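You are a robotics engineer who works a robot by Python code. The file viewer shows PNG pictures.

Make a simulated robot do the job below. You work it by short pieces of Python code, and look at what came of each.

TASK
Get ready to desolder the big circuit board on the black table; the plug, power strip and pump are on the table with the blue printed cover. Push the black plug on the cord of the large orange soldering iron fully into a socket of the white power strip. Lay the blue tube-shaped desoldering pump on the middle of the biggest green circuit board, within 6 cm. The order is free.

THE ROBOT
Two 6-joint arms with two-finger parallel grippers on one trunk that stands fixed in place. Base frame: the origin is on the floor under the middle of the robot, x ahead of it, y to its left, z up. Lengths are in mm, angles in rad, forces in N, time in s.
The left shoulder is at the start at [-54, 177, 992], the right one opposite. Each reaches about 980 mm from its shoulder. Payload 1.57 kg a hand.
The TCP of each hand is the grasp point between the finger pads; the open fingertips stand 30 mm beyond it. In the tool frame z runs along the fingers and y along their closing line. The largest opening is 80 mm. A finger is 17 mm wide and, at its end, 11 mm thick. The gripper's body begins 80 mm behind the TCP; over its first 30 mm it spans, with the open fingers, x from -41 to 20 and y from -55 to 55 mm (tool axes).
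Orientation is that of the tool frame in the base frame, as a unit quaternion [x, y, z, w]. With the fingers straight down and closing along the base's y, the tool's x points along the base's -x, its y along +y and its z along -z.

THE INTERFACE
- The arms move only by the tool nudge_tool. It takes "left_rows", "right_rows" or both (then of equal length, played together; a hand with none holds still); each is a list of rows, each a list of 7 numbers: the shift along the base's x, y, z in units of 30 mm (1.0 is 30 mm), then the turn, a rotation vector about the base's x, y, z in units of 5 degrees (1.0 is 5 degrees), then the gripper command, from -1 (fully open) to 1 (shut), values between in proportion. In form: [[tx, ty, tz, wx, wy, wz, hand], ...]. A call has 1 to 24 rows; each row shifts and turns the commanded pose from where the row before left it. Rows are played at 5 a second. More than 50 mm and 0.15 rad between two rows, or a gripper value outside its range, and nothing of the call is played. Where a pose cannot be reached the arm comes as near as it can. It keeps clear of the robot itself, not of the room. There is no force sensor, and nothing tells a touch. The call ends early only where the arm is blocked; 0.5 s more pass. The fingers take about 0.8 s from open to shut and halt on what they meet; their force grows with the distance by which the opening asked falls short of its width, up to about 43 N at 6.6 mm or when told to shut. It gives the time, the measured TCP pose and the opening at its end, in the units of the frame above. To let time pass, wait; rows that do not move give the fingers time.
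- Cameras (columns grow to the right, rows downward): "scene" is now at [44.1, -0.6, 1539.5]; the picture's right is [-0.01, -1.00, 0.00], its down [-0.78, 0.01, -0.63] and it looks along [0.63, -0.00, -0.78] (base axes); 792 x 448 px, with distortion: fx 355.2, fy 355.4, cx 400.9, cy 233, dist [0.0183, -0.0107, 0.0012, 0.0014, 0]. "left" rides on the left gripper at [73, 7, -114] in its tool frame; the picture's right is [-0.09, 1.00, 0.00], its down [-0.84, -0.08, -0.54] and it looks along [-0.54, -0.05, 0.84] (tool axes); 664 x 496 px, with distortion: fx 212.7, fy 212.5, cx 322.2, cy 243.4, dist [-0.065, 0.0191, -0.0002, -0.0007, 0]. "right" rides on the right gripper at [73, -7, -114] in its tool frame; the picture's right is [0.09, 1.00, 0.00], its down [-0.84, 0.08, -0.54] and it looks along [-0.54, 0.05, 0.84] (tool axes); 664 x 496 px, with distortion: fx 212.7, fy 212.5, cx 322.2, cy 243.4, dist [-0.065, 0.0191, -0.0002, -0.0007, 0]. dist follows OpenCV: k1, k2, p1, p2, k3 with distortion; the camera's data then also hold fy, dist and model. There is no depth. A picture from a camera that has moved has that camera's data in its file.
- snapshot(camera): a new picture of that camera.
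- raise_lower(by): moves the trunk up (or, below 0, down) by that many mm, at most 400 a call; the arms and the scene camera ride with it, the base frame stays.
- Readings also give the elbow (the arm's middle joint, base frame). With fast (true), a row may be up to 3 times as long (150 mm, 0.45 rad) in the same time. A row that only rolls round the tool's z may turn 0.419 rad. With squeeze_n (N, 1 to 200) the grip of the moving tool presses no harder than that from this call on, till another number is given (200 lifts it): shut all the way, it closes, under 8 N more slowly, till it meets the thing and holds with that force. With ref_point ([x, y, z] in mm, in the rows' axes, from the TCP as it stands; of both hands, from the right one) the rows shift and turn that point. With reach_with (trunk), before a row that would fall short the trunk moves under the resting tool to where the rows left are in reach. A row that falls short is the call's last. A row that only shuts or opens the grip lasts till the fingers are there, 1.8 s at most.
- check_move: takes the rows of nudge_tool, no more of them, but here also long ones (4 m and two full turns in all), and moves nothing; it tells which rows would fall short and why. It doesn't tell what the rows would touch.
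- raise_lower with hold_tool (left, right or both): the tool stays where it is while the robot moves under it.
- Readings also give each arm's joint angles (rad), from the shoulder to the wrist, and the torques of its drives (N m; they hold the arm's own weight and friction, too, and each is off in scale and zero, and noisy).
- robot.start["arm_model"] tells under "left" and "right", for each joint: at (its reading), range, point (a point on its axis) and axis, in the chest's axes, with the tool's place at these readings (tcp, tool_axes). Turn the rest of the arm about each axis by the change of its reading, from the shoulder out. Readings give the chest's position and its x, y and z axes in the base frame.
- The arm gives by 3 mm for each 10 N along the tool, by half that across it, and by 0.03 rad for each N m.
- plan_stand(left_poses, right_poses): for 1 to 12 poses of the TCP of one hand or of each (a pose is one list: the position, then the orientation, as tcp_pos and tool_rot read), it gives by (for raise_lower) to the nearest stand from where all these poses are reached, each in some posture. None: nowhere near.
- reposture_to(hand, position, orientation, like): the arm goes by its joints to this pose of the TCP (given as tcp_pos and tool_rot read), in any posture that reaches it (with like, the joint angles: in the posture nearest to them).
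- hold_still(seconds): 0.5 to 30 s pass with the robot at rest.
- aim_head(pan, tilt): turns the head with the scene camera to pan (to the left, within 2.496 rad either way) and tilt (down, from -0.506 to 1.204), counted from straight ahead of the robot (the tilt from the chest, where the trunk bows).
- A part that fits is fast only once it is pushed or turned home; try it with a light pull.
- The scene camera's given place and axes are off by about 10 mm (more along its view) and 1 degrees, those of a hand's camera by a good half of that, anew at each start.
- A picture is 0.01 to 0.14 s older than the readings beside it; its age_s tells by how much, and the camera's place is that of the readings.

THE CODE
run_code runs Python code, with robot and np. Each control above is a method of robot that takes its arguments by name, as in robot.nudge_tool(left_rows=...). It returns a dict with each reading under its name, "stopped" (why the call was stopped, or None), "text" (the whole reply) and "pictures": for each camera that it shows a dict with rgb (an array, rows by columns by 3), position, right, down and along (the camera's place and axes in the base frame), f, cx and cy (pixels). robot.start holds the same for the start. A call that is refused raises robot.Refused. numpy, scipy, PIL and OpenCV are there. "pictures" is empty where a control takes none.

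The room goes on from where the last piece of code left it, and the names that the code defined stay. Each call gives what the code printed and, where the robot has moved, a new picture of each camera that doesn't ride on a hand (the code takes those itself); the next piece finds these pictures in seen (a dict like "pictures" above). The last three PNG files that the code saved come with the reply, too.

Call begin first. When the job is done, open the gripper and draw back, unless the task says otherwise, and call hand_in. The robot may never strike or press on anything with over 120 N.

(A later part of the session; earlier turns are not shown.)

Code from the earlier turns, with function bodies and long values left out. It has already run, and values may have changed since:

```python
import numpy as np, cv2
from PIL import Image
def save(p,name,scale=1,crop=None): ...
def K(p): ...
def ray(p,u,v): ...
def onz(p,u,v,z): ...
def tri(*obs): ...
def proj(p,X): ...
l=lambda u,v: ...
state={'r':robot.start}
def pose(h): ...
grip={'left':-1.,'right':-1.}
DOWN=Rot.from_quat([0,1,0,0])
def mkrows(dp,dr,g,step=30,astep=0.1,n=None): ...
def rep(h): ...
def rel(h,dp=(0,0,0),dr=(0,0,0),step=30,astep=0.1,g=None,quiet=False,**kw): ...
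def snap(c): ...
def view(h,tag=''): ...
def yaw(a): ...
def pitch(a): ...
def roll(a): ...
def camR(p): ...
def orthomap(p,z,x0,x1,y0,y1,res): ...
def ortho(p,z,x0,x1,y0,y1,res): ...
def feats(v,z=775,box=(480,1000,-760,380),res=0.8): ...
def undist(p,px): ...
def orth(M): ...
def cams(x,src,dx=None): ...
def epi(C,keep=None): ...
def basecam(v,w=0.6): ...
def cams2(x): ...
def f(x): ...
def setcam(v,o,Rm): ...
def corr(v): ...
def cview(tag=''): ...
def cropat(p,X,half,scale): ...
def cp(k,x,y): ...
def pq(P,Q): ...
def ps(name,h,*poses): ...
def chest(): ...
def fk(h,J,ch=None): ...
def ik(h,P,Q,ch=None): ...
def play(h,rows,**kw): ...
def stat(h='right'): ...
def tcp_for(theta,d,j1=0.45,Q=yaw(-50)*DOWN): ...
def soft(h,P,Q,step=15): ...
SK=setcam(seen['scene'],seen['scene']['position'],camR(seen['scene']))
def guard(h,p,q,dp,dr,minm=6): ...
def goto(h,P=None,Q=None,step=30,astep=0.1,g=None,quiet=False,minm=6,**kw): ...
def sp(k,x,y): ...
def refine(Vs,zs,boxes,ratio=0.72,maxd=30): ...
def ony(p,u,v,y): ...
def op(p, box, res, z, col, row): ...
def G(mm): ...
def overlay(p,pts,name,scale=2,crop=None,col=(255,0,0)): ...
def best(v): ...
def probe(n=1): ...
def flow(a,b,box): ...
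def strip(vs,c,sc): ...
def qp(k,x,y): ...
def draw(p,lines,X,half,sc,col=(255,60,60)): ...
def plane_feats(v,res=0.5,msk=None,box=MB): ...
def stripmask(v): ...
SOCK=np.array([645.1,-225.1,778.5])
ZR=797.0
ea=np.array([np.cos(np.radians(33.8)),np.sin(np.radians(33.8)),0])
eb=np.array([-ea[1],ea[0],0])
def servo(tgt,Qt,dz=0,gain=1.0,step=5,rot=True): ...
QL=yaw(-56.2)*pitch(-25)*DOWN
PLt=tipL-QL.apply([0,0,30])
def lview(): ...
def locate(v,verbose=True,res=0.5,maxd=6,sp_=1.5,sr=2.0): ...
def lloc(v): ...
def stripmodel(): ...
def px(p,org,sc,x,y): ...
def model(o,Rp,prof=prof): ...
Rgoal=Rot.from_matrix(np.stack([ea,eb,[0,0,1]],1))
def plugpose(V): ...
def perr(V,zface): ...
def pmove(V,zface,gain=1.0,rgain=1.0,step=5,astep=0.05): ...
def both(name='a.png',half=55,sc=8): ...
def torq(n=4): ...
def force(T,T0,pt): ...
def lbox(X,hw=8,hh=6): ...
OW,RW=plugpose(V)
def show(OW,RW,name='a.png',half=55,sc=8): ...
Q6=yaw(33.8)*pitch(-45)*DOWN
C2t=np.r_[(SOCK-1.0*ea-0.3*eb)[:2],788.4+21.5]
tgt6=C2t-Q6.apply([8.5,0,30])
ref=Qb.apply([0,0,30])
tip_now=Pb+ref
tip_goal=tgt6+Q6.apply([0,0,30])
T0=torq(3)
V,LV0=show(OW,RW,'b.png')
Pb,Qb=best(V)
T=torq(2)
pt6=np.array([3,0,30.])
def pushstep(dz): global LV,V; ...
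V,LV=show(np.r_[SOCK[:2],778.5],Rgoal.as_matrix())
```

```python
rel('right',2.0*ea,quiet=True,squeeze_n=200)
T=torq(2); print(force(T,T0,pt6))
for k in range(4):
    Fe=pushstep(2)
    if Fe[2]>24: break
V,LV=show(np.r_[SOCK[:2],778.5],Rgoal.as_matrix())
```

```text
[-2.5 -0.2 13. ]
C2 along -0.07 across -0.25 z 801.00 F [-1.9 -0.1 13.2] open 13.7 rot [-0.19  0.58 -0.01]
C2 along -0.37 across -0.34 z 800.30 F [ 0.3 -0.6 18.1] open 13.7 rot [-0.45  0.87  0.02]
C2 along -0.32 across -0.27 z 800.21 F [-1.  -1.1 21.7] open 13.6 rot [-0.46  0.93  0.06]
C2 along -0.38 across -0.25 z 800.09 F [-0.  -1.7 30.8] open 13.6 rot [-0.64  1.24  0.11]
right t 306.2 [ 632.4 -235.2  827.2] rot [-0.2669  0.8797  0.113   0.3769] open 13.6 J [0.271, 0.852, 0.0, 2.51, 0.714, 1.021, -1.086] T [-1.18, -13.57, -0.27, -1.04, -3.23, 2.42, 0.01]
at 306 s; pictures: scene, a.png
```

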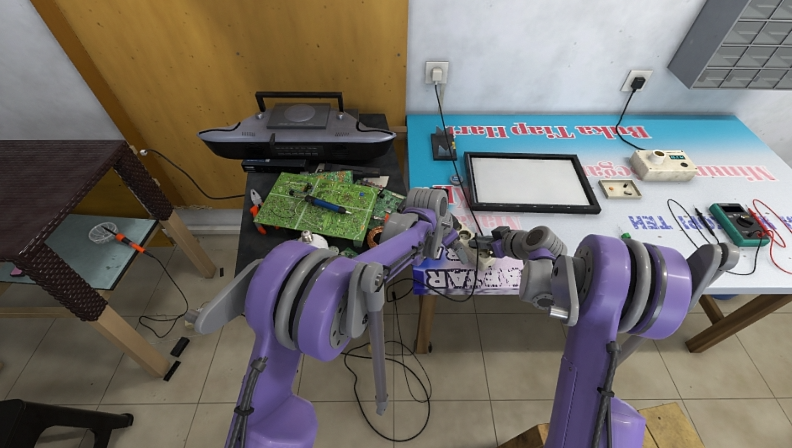

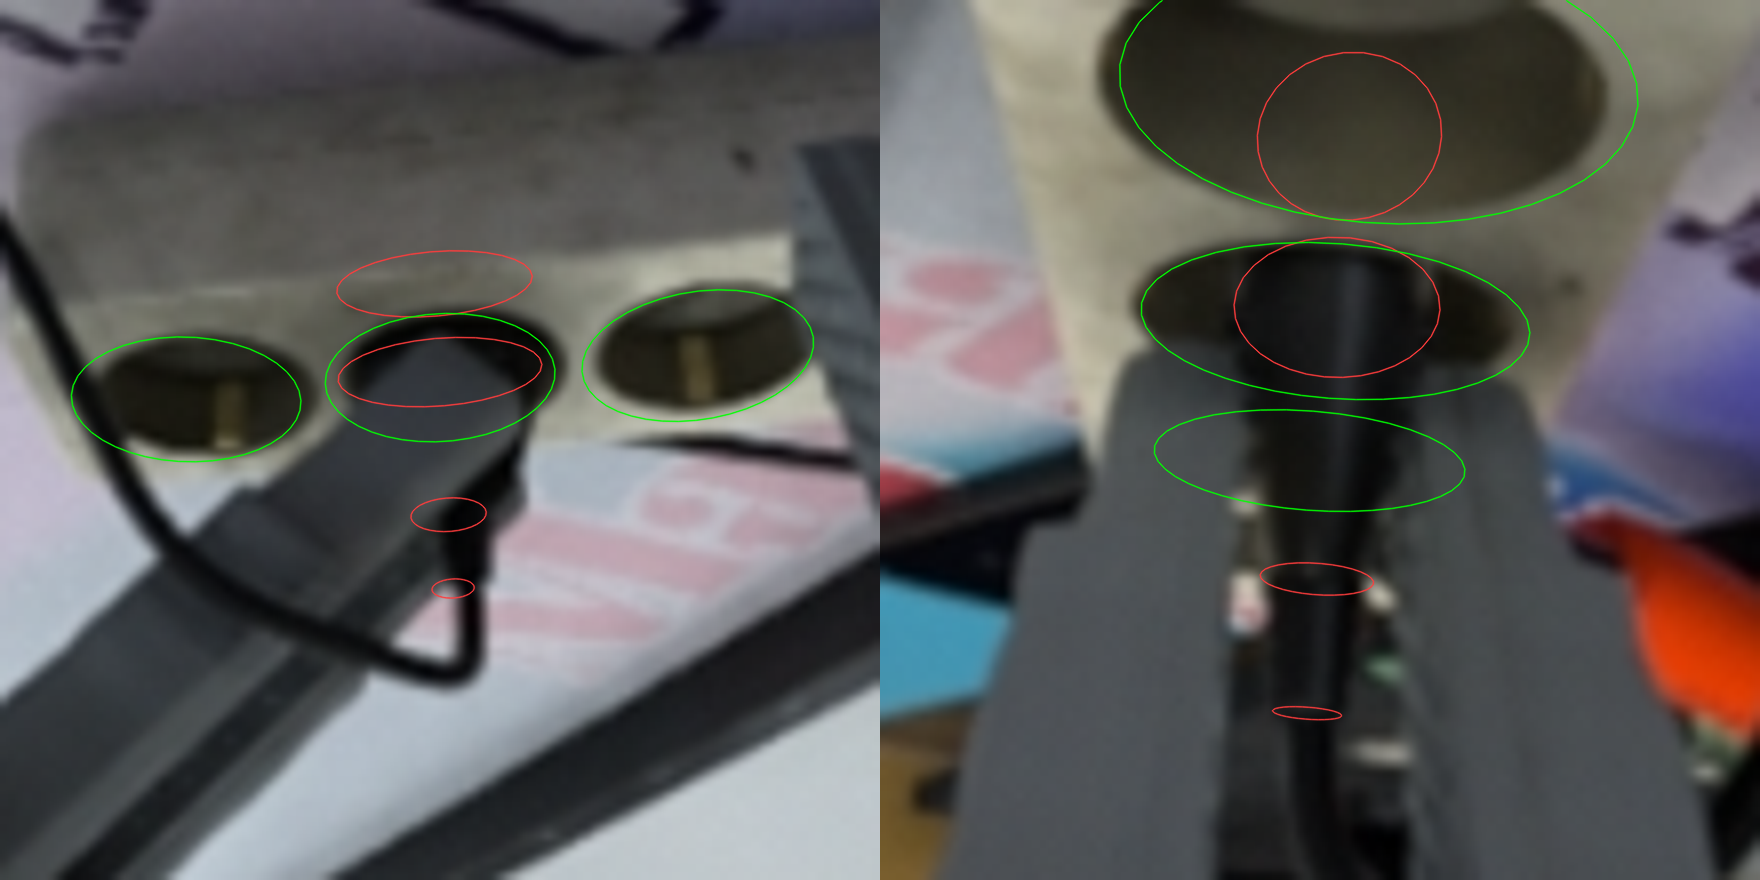

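```python
for k in range(3):
    rel('right',-0.6*ea+[0,0,2.7],quiet=True); T=torq(1); Fe=force(T,T0,pt6); print(Fe)
T=torq(2); Fe=force(T,T0,pt6); print(Fe)
if Fe[2]>3:
    rel('right',[0,0,min(2.0,Fe[2]*0.3)],quiet=True); T=torq(2); print(force(T,T0,pt6))
V,LV=show(np.r_[SOCK[:2],778.5],Rgoal.as_matrix()); Pb,Qb=best(V); print('C2',Pb+Qb.apply([8.5,0,30]))
```

```text
[ 1.6 -0.7 24.9]
[-0.2  0.3 16.2]
[ 0.8 -0.2  7.6]
[ 1.3 -0.4  7.9]
[2.3 1.7 2.9]
right t 311.9 [ 633.1 -235.4  827.6] rot [-0.2679  0.8827  0.111   0.3699] open 13.7 J [0.269, 0.843, 0.0, 2.498, 0.698, 1.031, -1.077] T [2.1, -21.13, 0.01, -5.99, -0.28, -0.25, -0.08]
C2 [ 645.06666389 -226.00124374  800.1968377 ]
at 312 s; pictures: scene, a.png
```

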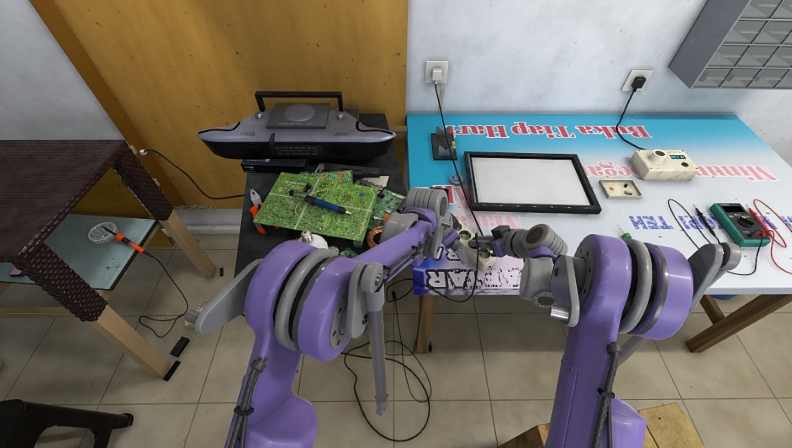

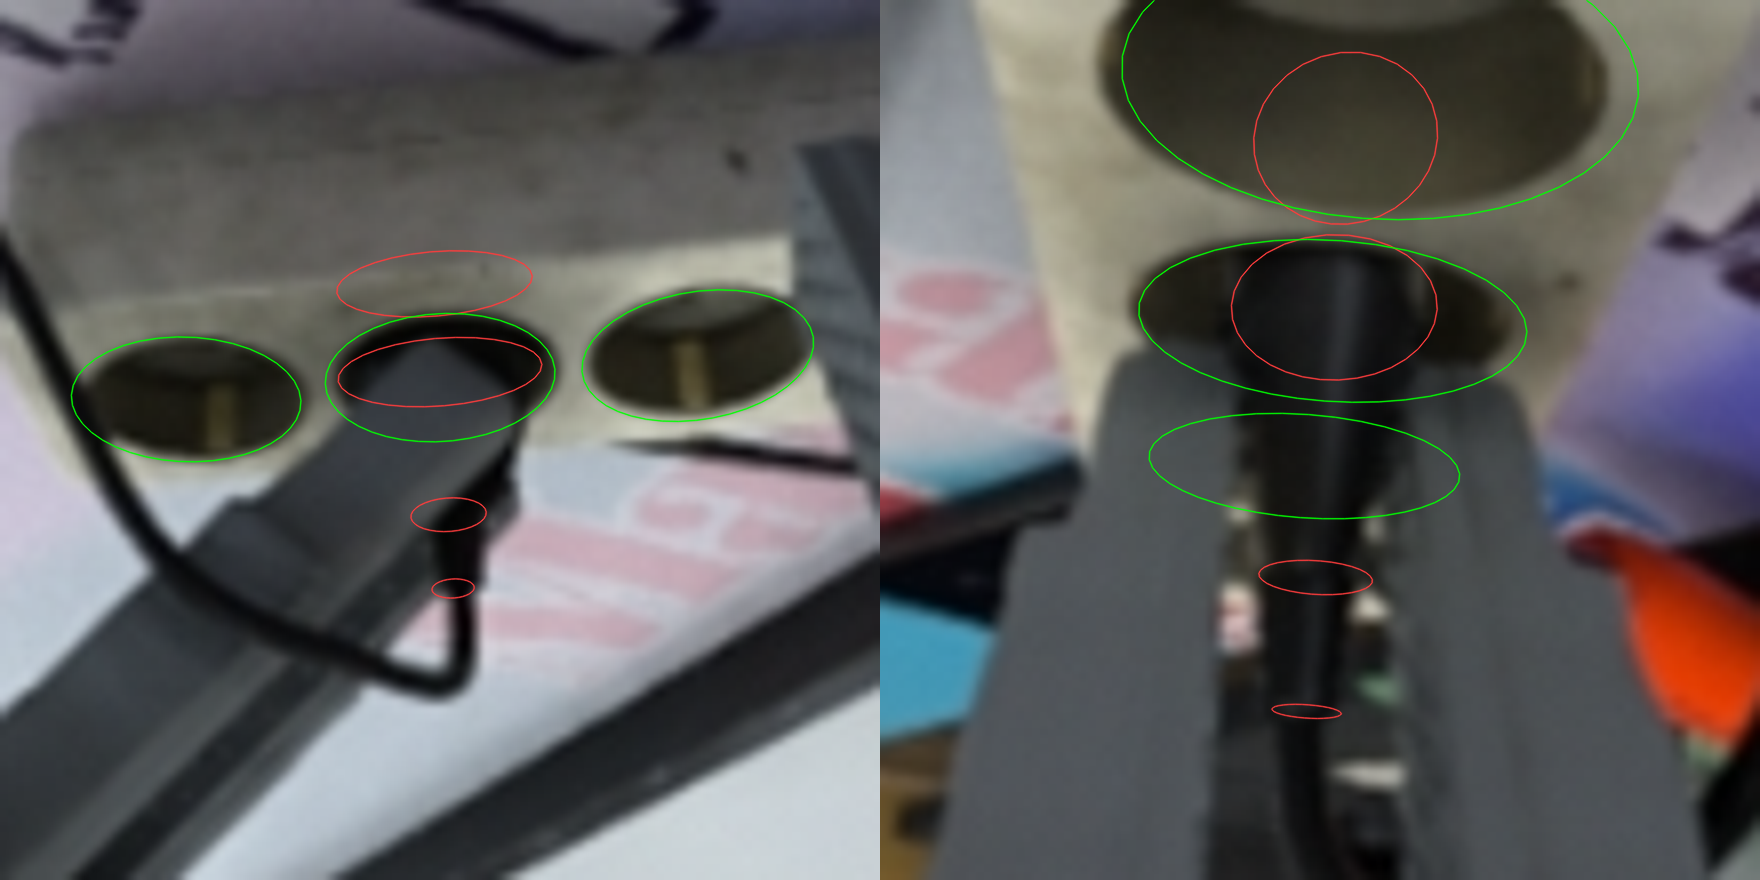

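```python
Vh,LVh=V,LV
rel('right',[0,0,3.0],quiet=True); T=torq(2); print('pull F',force(T,T0,pt6))
V,LV=show(np.r_[SOCK[:2],778.5],Rgoal.as_matrix(),'b.png')
sb=lbox(np.r_[(SOCK+39*ea)[:2],ZR],16,10); sb2=lbox(np.r_[(SOCK-36*ea)[:2],ZR],8,8); pb=lbox(np.r_[SOCK[:2],778.5+55],6,7)
print('strip far',flow(LVh,LV,sb),'strip near',flow(LVh,LV,sb2),'plug tail',flow(LVh,LV,pb),'finger',flow(LVh,LV,lbox(np.r_[(SOCK-25*ea+12*eb)[:2],822],10,10)))
rel('right',[0,0,-3.0],quiet=True); T=torq(2); print('back F',force(T,T0,pt6))
rel('right',g=G(36),quiet=True)
state['r']=robot.hold_still(seconds=1)
V,LV=show(np.r_[SOCK[:2],778.5],Rgoal.as_matrix())
```

```text
pull F [ 1.2  0.  -3.5]
right t 314.5 [ 633.2 -234.4  830.5] rot [-0.2688  0.8835  0.1089  0.3678] open 13.7 J [0.265, 0.834, 0.0, 2.491, 0.693, 1.03, -1.075] T [0.78, -22.79, -0.27, -6.65, 0.81, -0.53, 0.07]
strip far [0.03 1.12] strip near [-0.26  2.29] plug tail [0.75 1.68] finger [0.15 2.12]
back F [ 0.9 -0.1 -1. ]
right t 318.7 [ 632.2 -234.6  827.7] rot [-0.2691  0.8832  0.11    0.3681] open 35.4 J [0.267, 0.838, 0.0, 2.496, 0.693, 1.03, -1.075] T [0.19, -22.39, 0.06, -6.4, 0.55, -0.11, -0.01]
at 319 s; pictures: scene, b.png, a.png
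```

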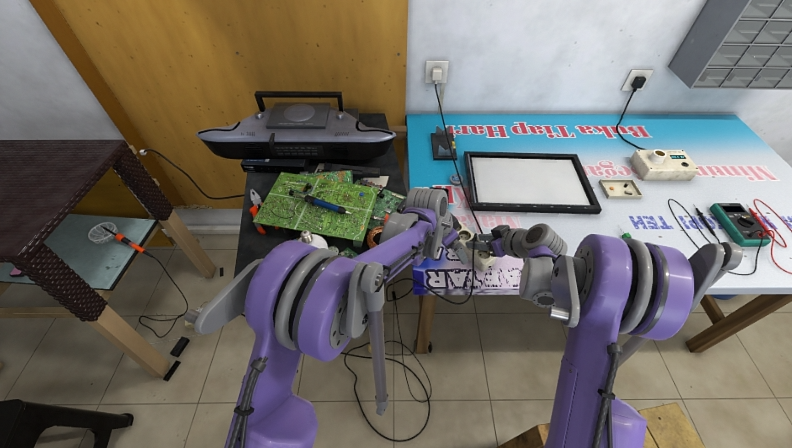

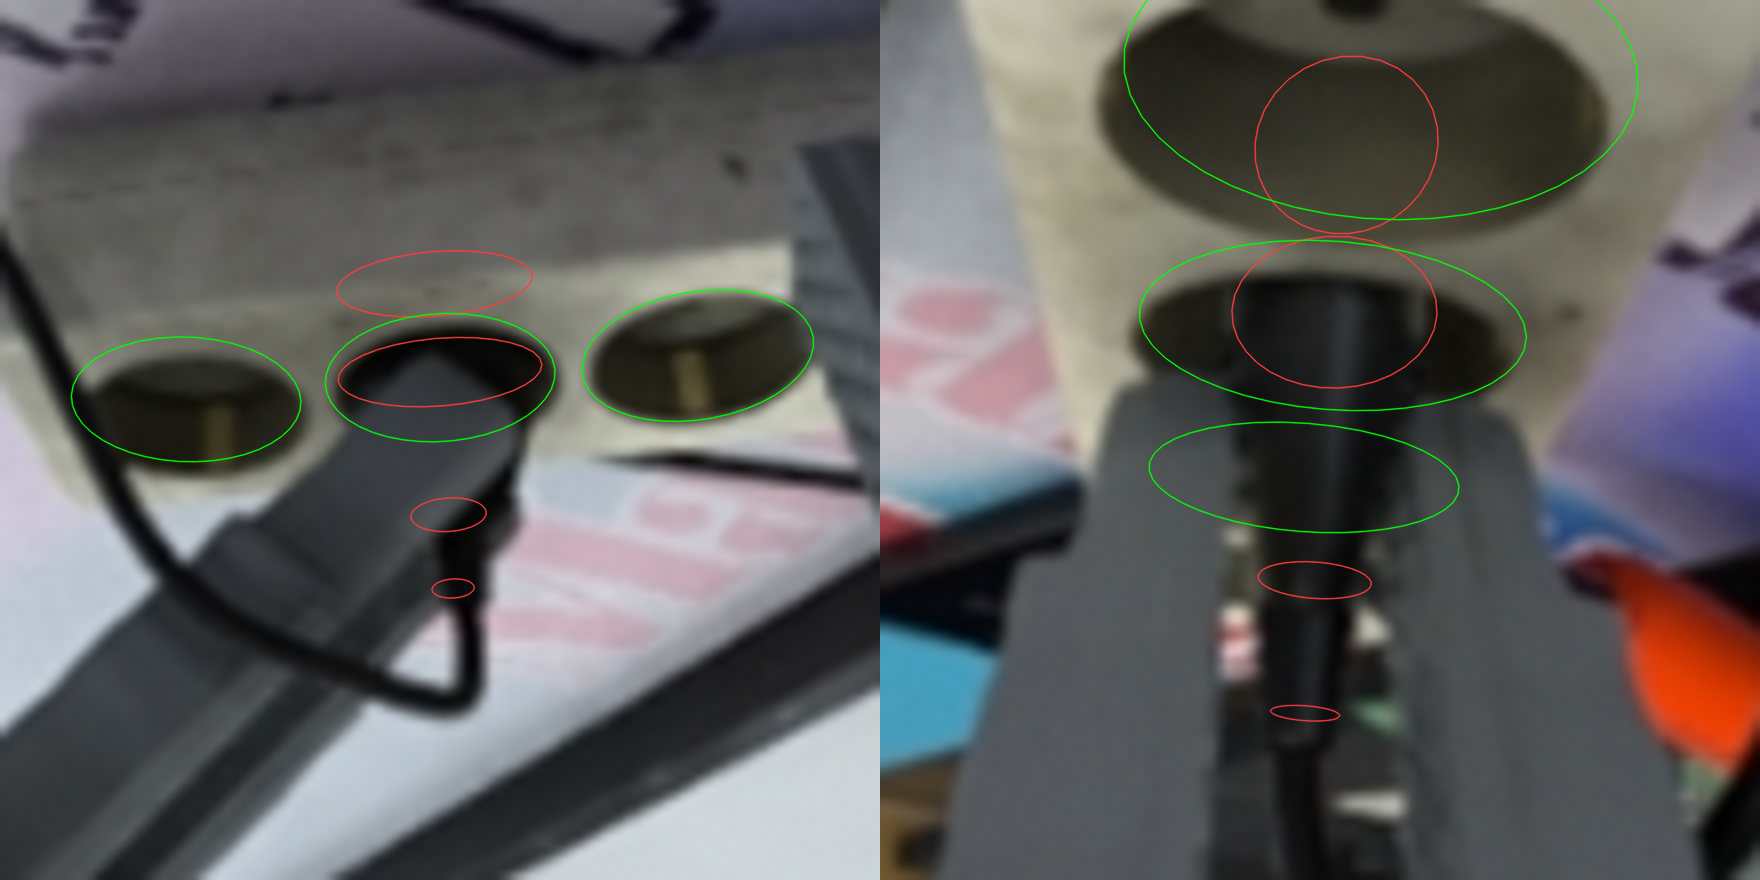

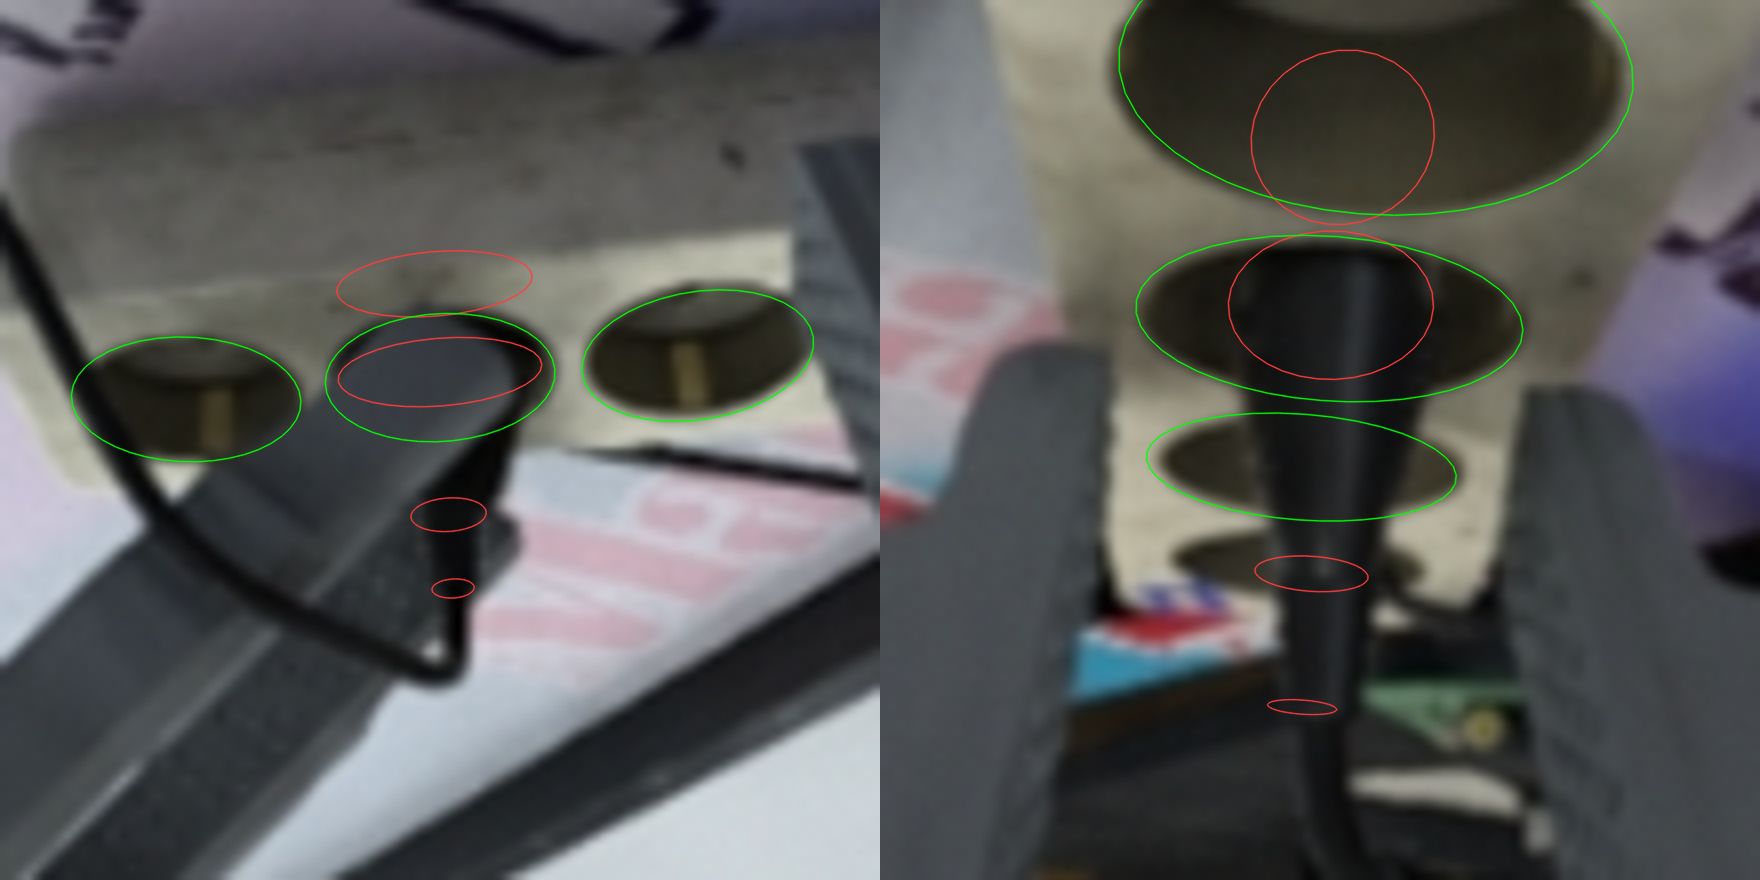

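```python
rel('right',Q6.apply([0,0,-35]),step=7,quiet=True)
rel('right',Q6.apply([0,0,-25])-15*eb,step=8,quiet=True)
VF=locate(cview('final')); LVF=lloc(lview())
XC=np.r_[SOCK[:2],808]
a,oa=cropat(LVF,XC,50,9); b,ob=cropat(VF,XC,50,9); print(oa,ob)
Image.fromarray(np.hstack([a,b])).save('a.png')
m=model(np.r_[SOCK[:2],778.5],Rgoal.as_matrix()); m=[m[2],m[3],m[4],m[-3]]+stripmodel()[:3]
Image.fromarray(np.hstack([draw(LVF,m,XC,50,9),draw(VF,m,XC,50,9)])).save('b.png')
```

```text
locate 778 inl 646 med 0.28 adj [ 1.1 -0.5  0.3  0.9  1.9  1.3]
locate 733 inl 588 med 0.31 adj [ 0.8  6.   2.2  3.1 -5.3 -5.2]
locate 742 inl 626 med 0.27 adj [-0.  -0.1 -0.   0.1 -0.2  0. ]
(276, 196) (288, 135)
at 324 s; pictures: scene, a.png, b.png
```

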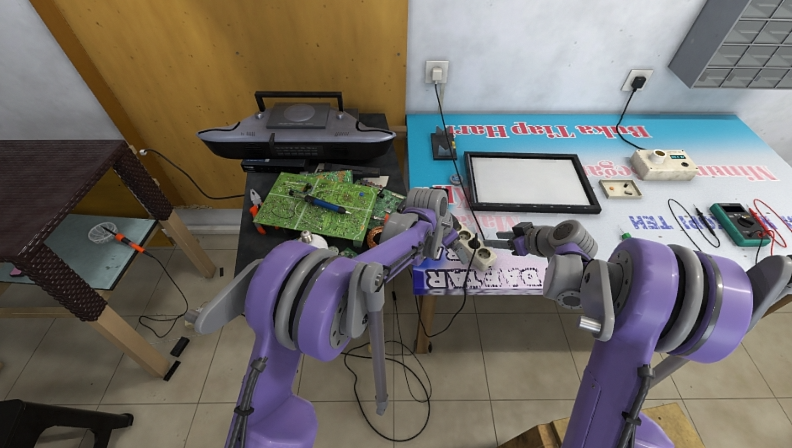

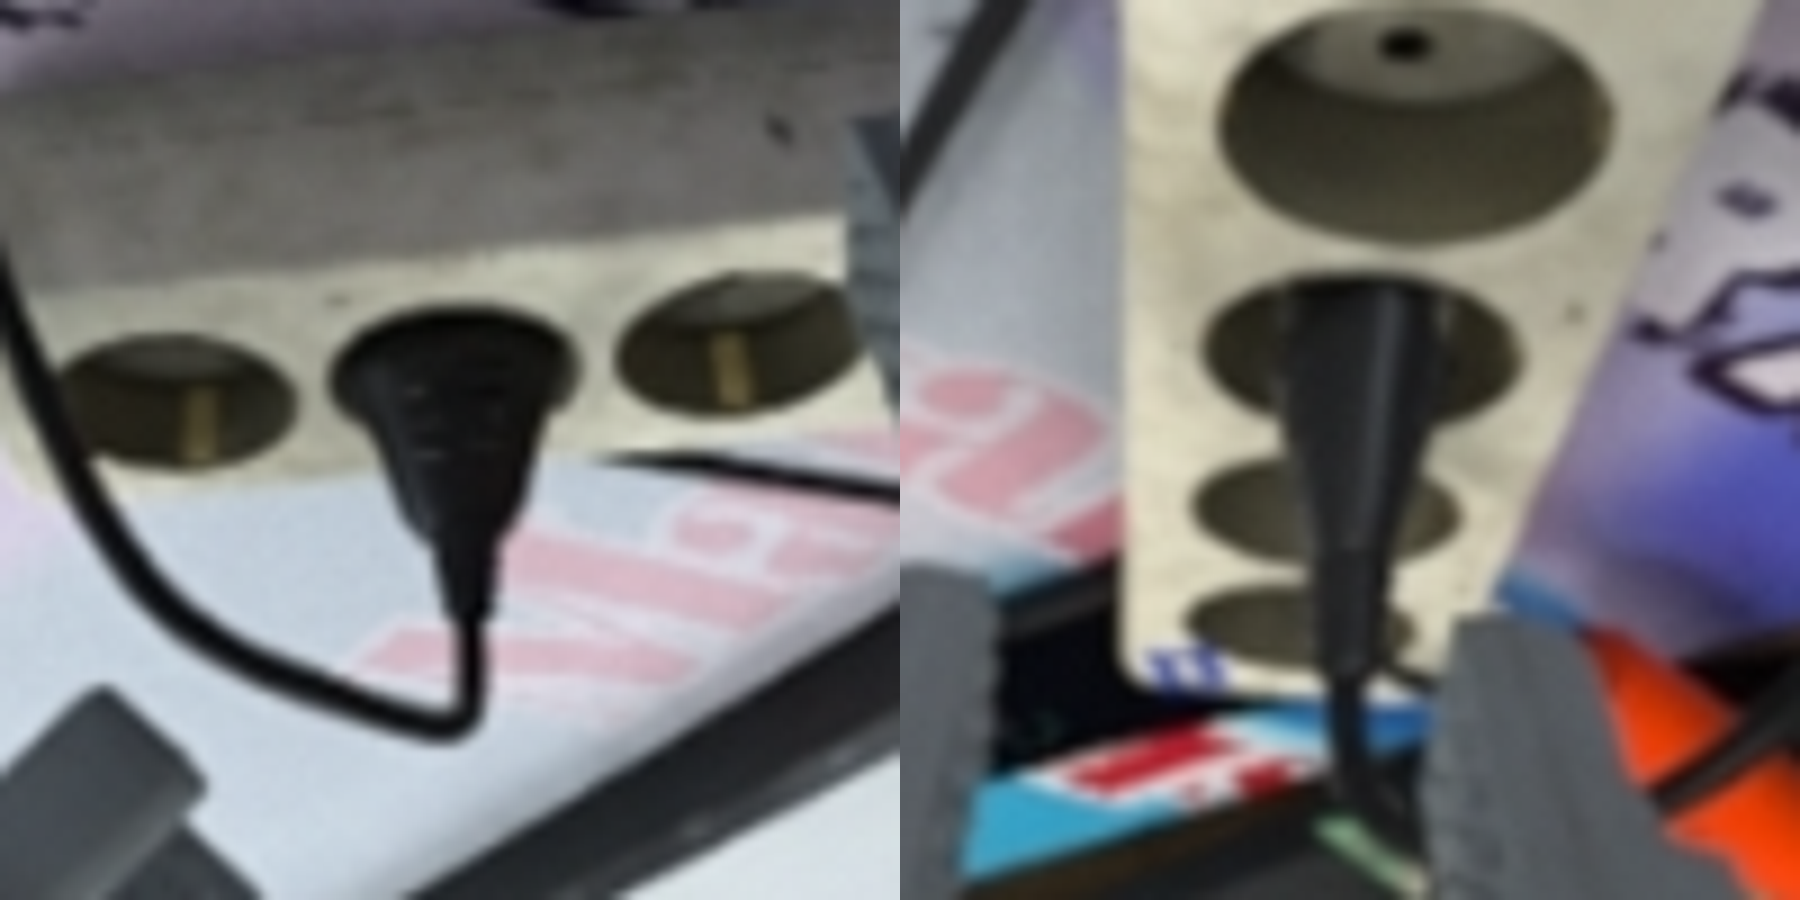

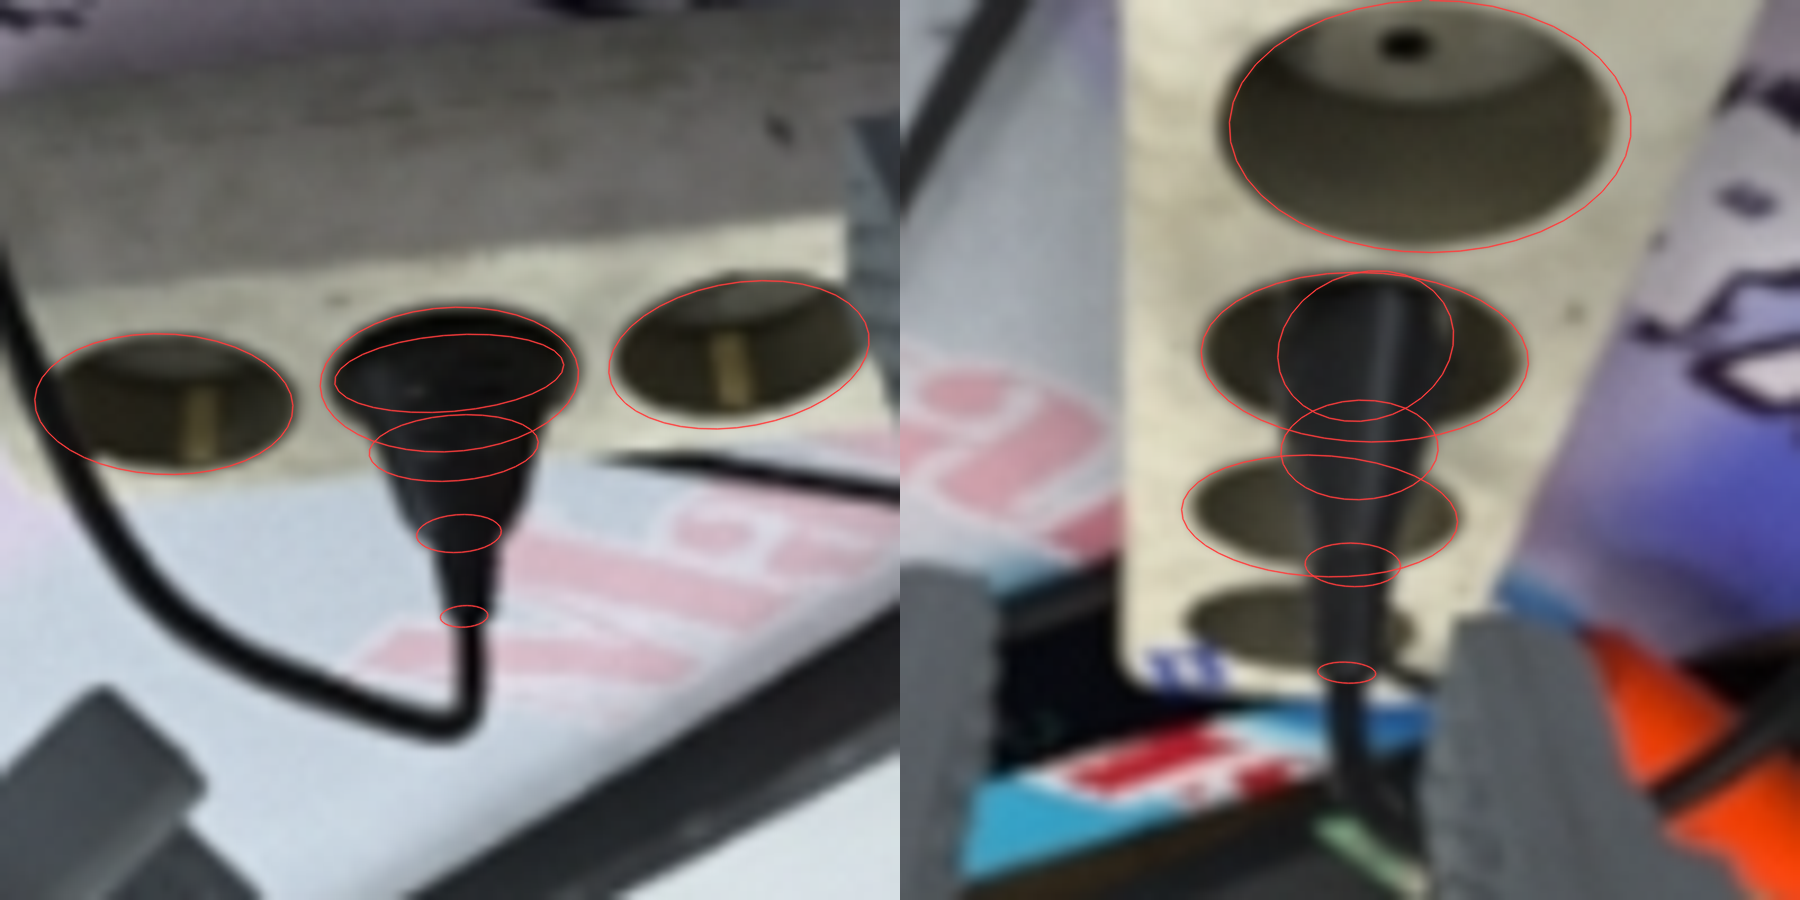

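```python
goto('left',PLt+[-25,40,110],QL,step=15,quiet=True)
goto('left',[480,60,1060],yaw(-30)*pitch(-10)*DOWN,quiet=True)
rel('right',[-20,-30,70],step=15,quiet=True)
goto('right',[480,-400,1020],DOWN,g=-1,quiet=True)
goto('left',[660,215,1010],pitch(-10)*DOWN,quiet=True)
state['r']=robot.hold_still(seconds=1); LB=lview()
LB=setcam(LB,LB['position'],orth(camR(LB)))
Image.fromarray(ortho(LB,835,580,940,-140,430,0.5)).save('b.png')
goto('left',[300,400,1100],DOWN)
goto('right',[330,-420,1080],DOWN)
state['r']=robot.hold_still(seconds=5)
SF=snap('scene')
def sc_(p): return setcam(p,np.array(p['position']),orth(camR(p)))
Image.fromarray(np.vstack([ortho(sc_(p),775,480,1050,-850,480,1.0) for p in (SK,SF)])).save('a.png')
```

```text
left t 338.3 [ 300.4  400.2 1101.5] rot [0.    1.    0.    0.002] open 80.0 J [0.639, -0.119, 0.0, 1.705, 0.047, 1.508, -0.639] T [0.29, -7.42, 0.32, -7.8, -0.18, 0.09, -0.1]
right t 339.9 [ 329.7 -420.1 1082.2] rot [ 0.     1.     0.    -0.001] open 79.9 J [0.634, 0.0, 0.0, 1.766, 0.042, 1.513, -0.632] T [0.25, -10.86, 0.12, -9.75, -0.03, 0.06, 0.07]
at 345 s; pictures: scene, b.png, a.png
```

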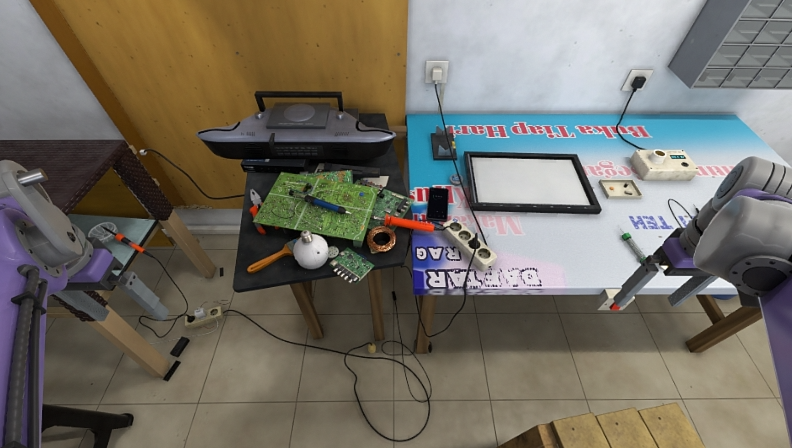

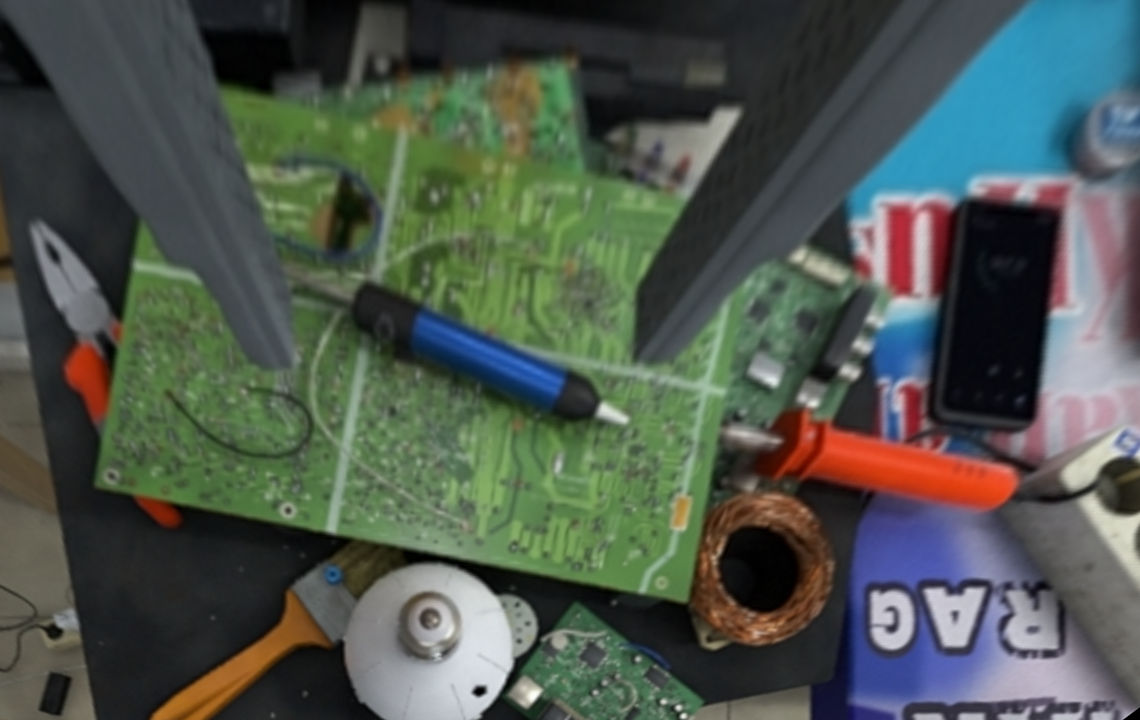

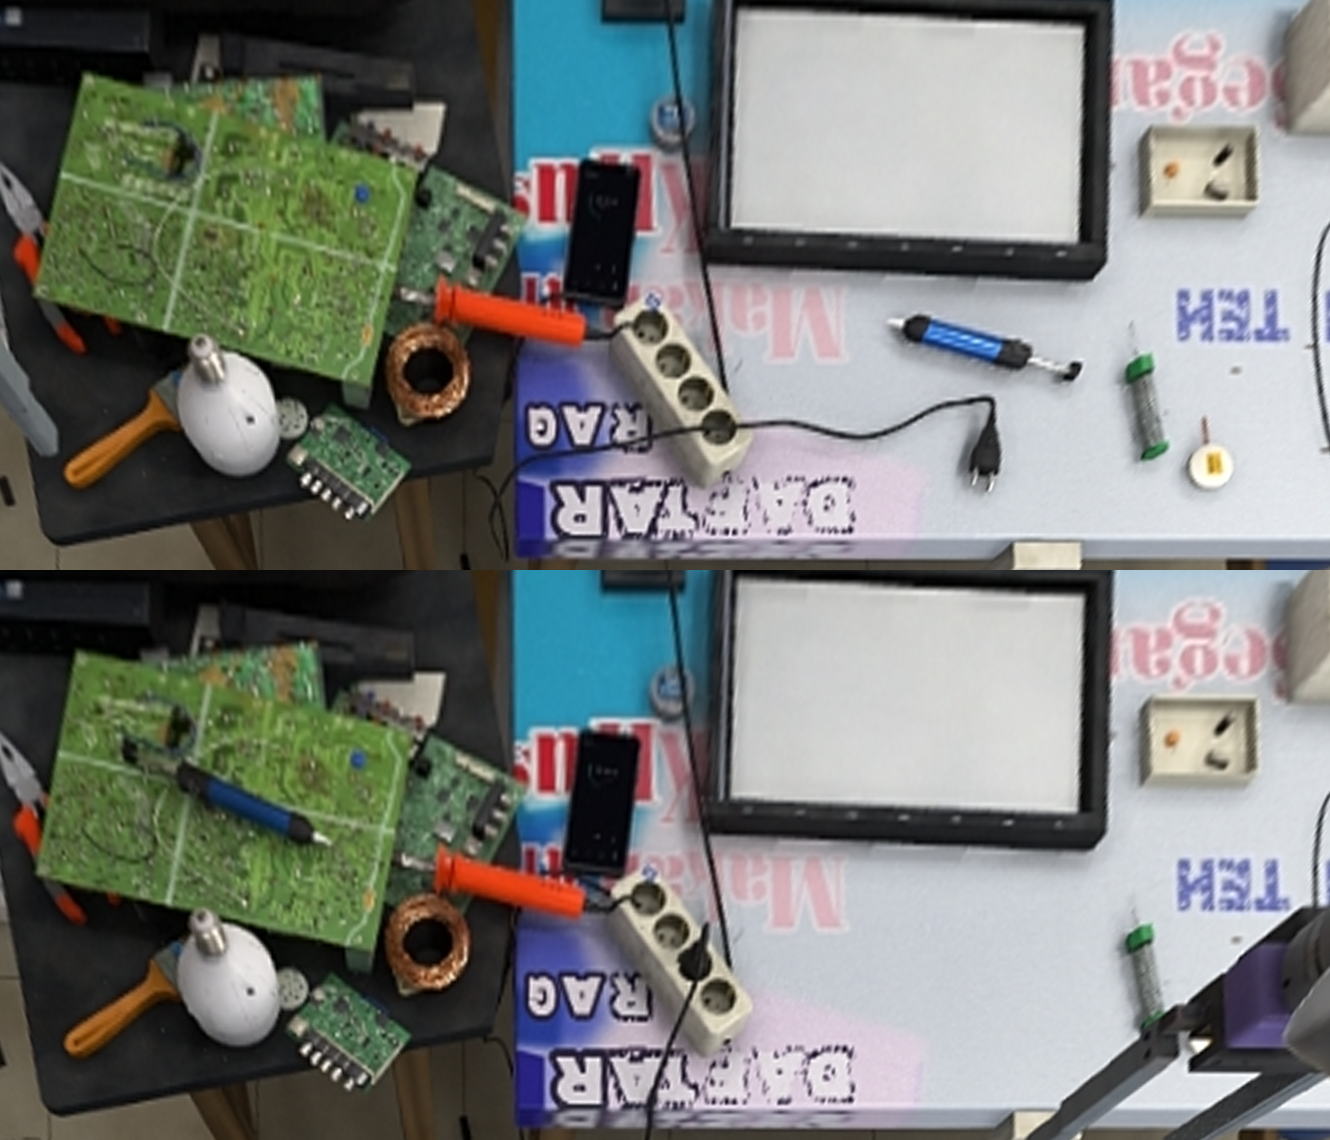

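Request:
hand_in()

```text
Handed in.
```

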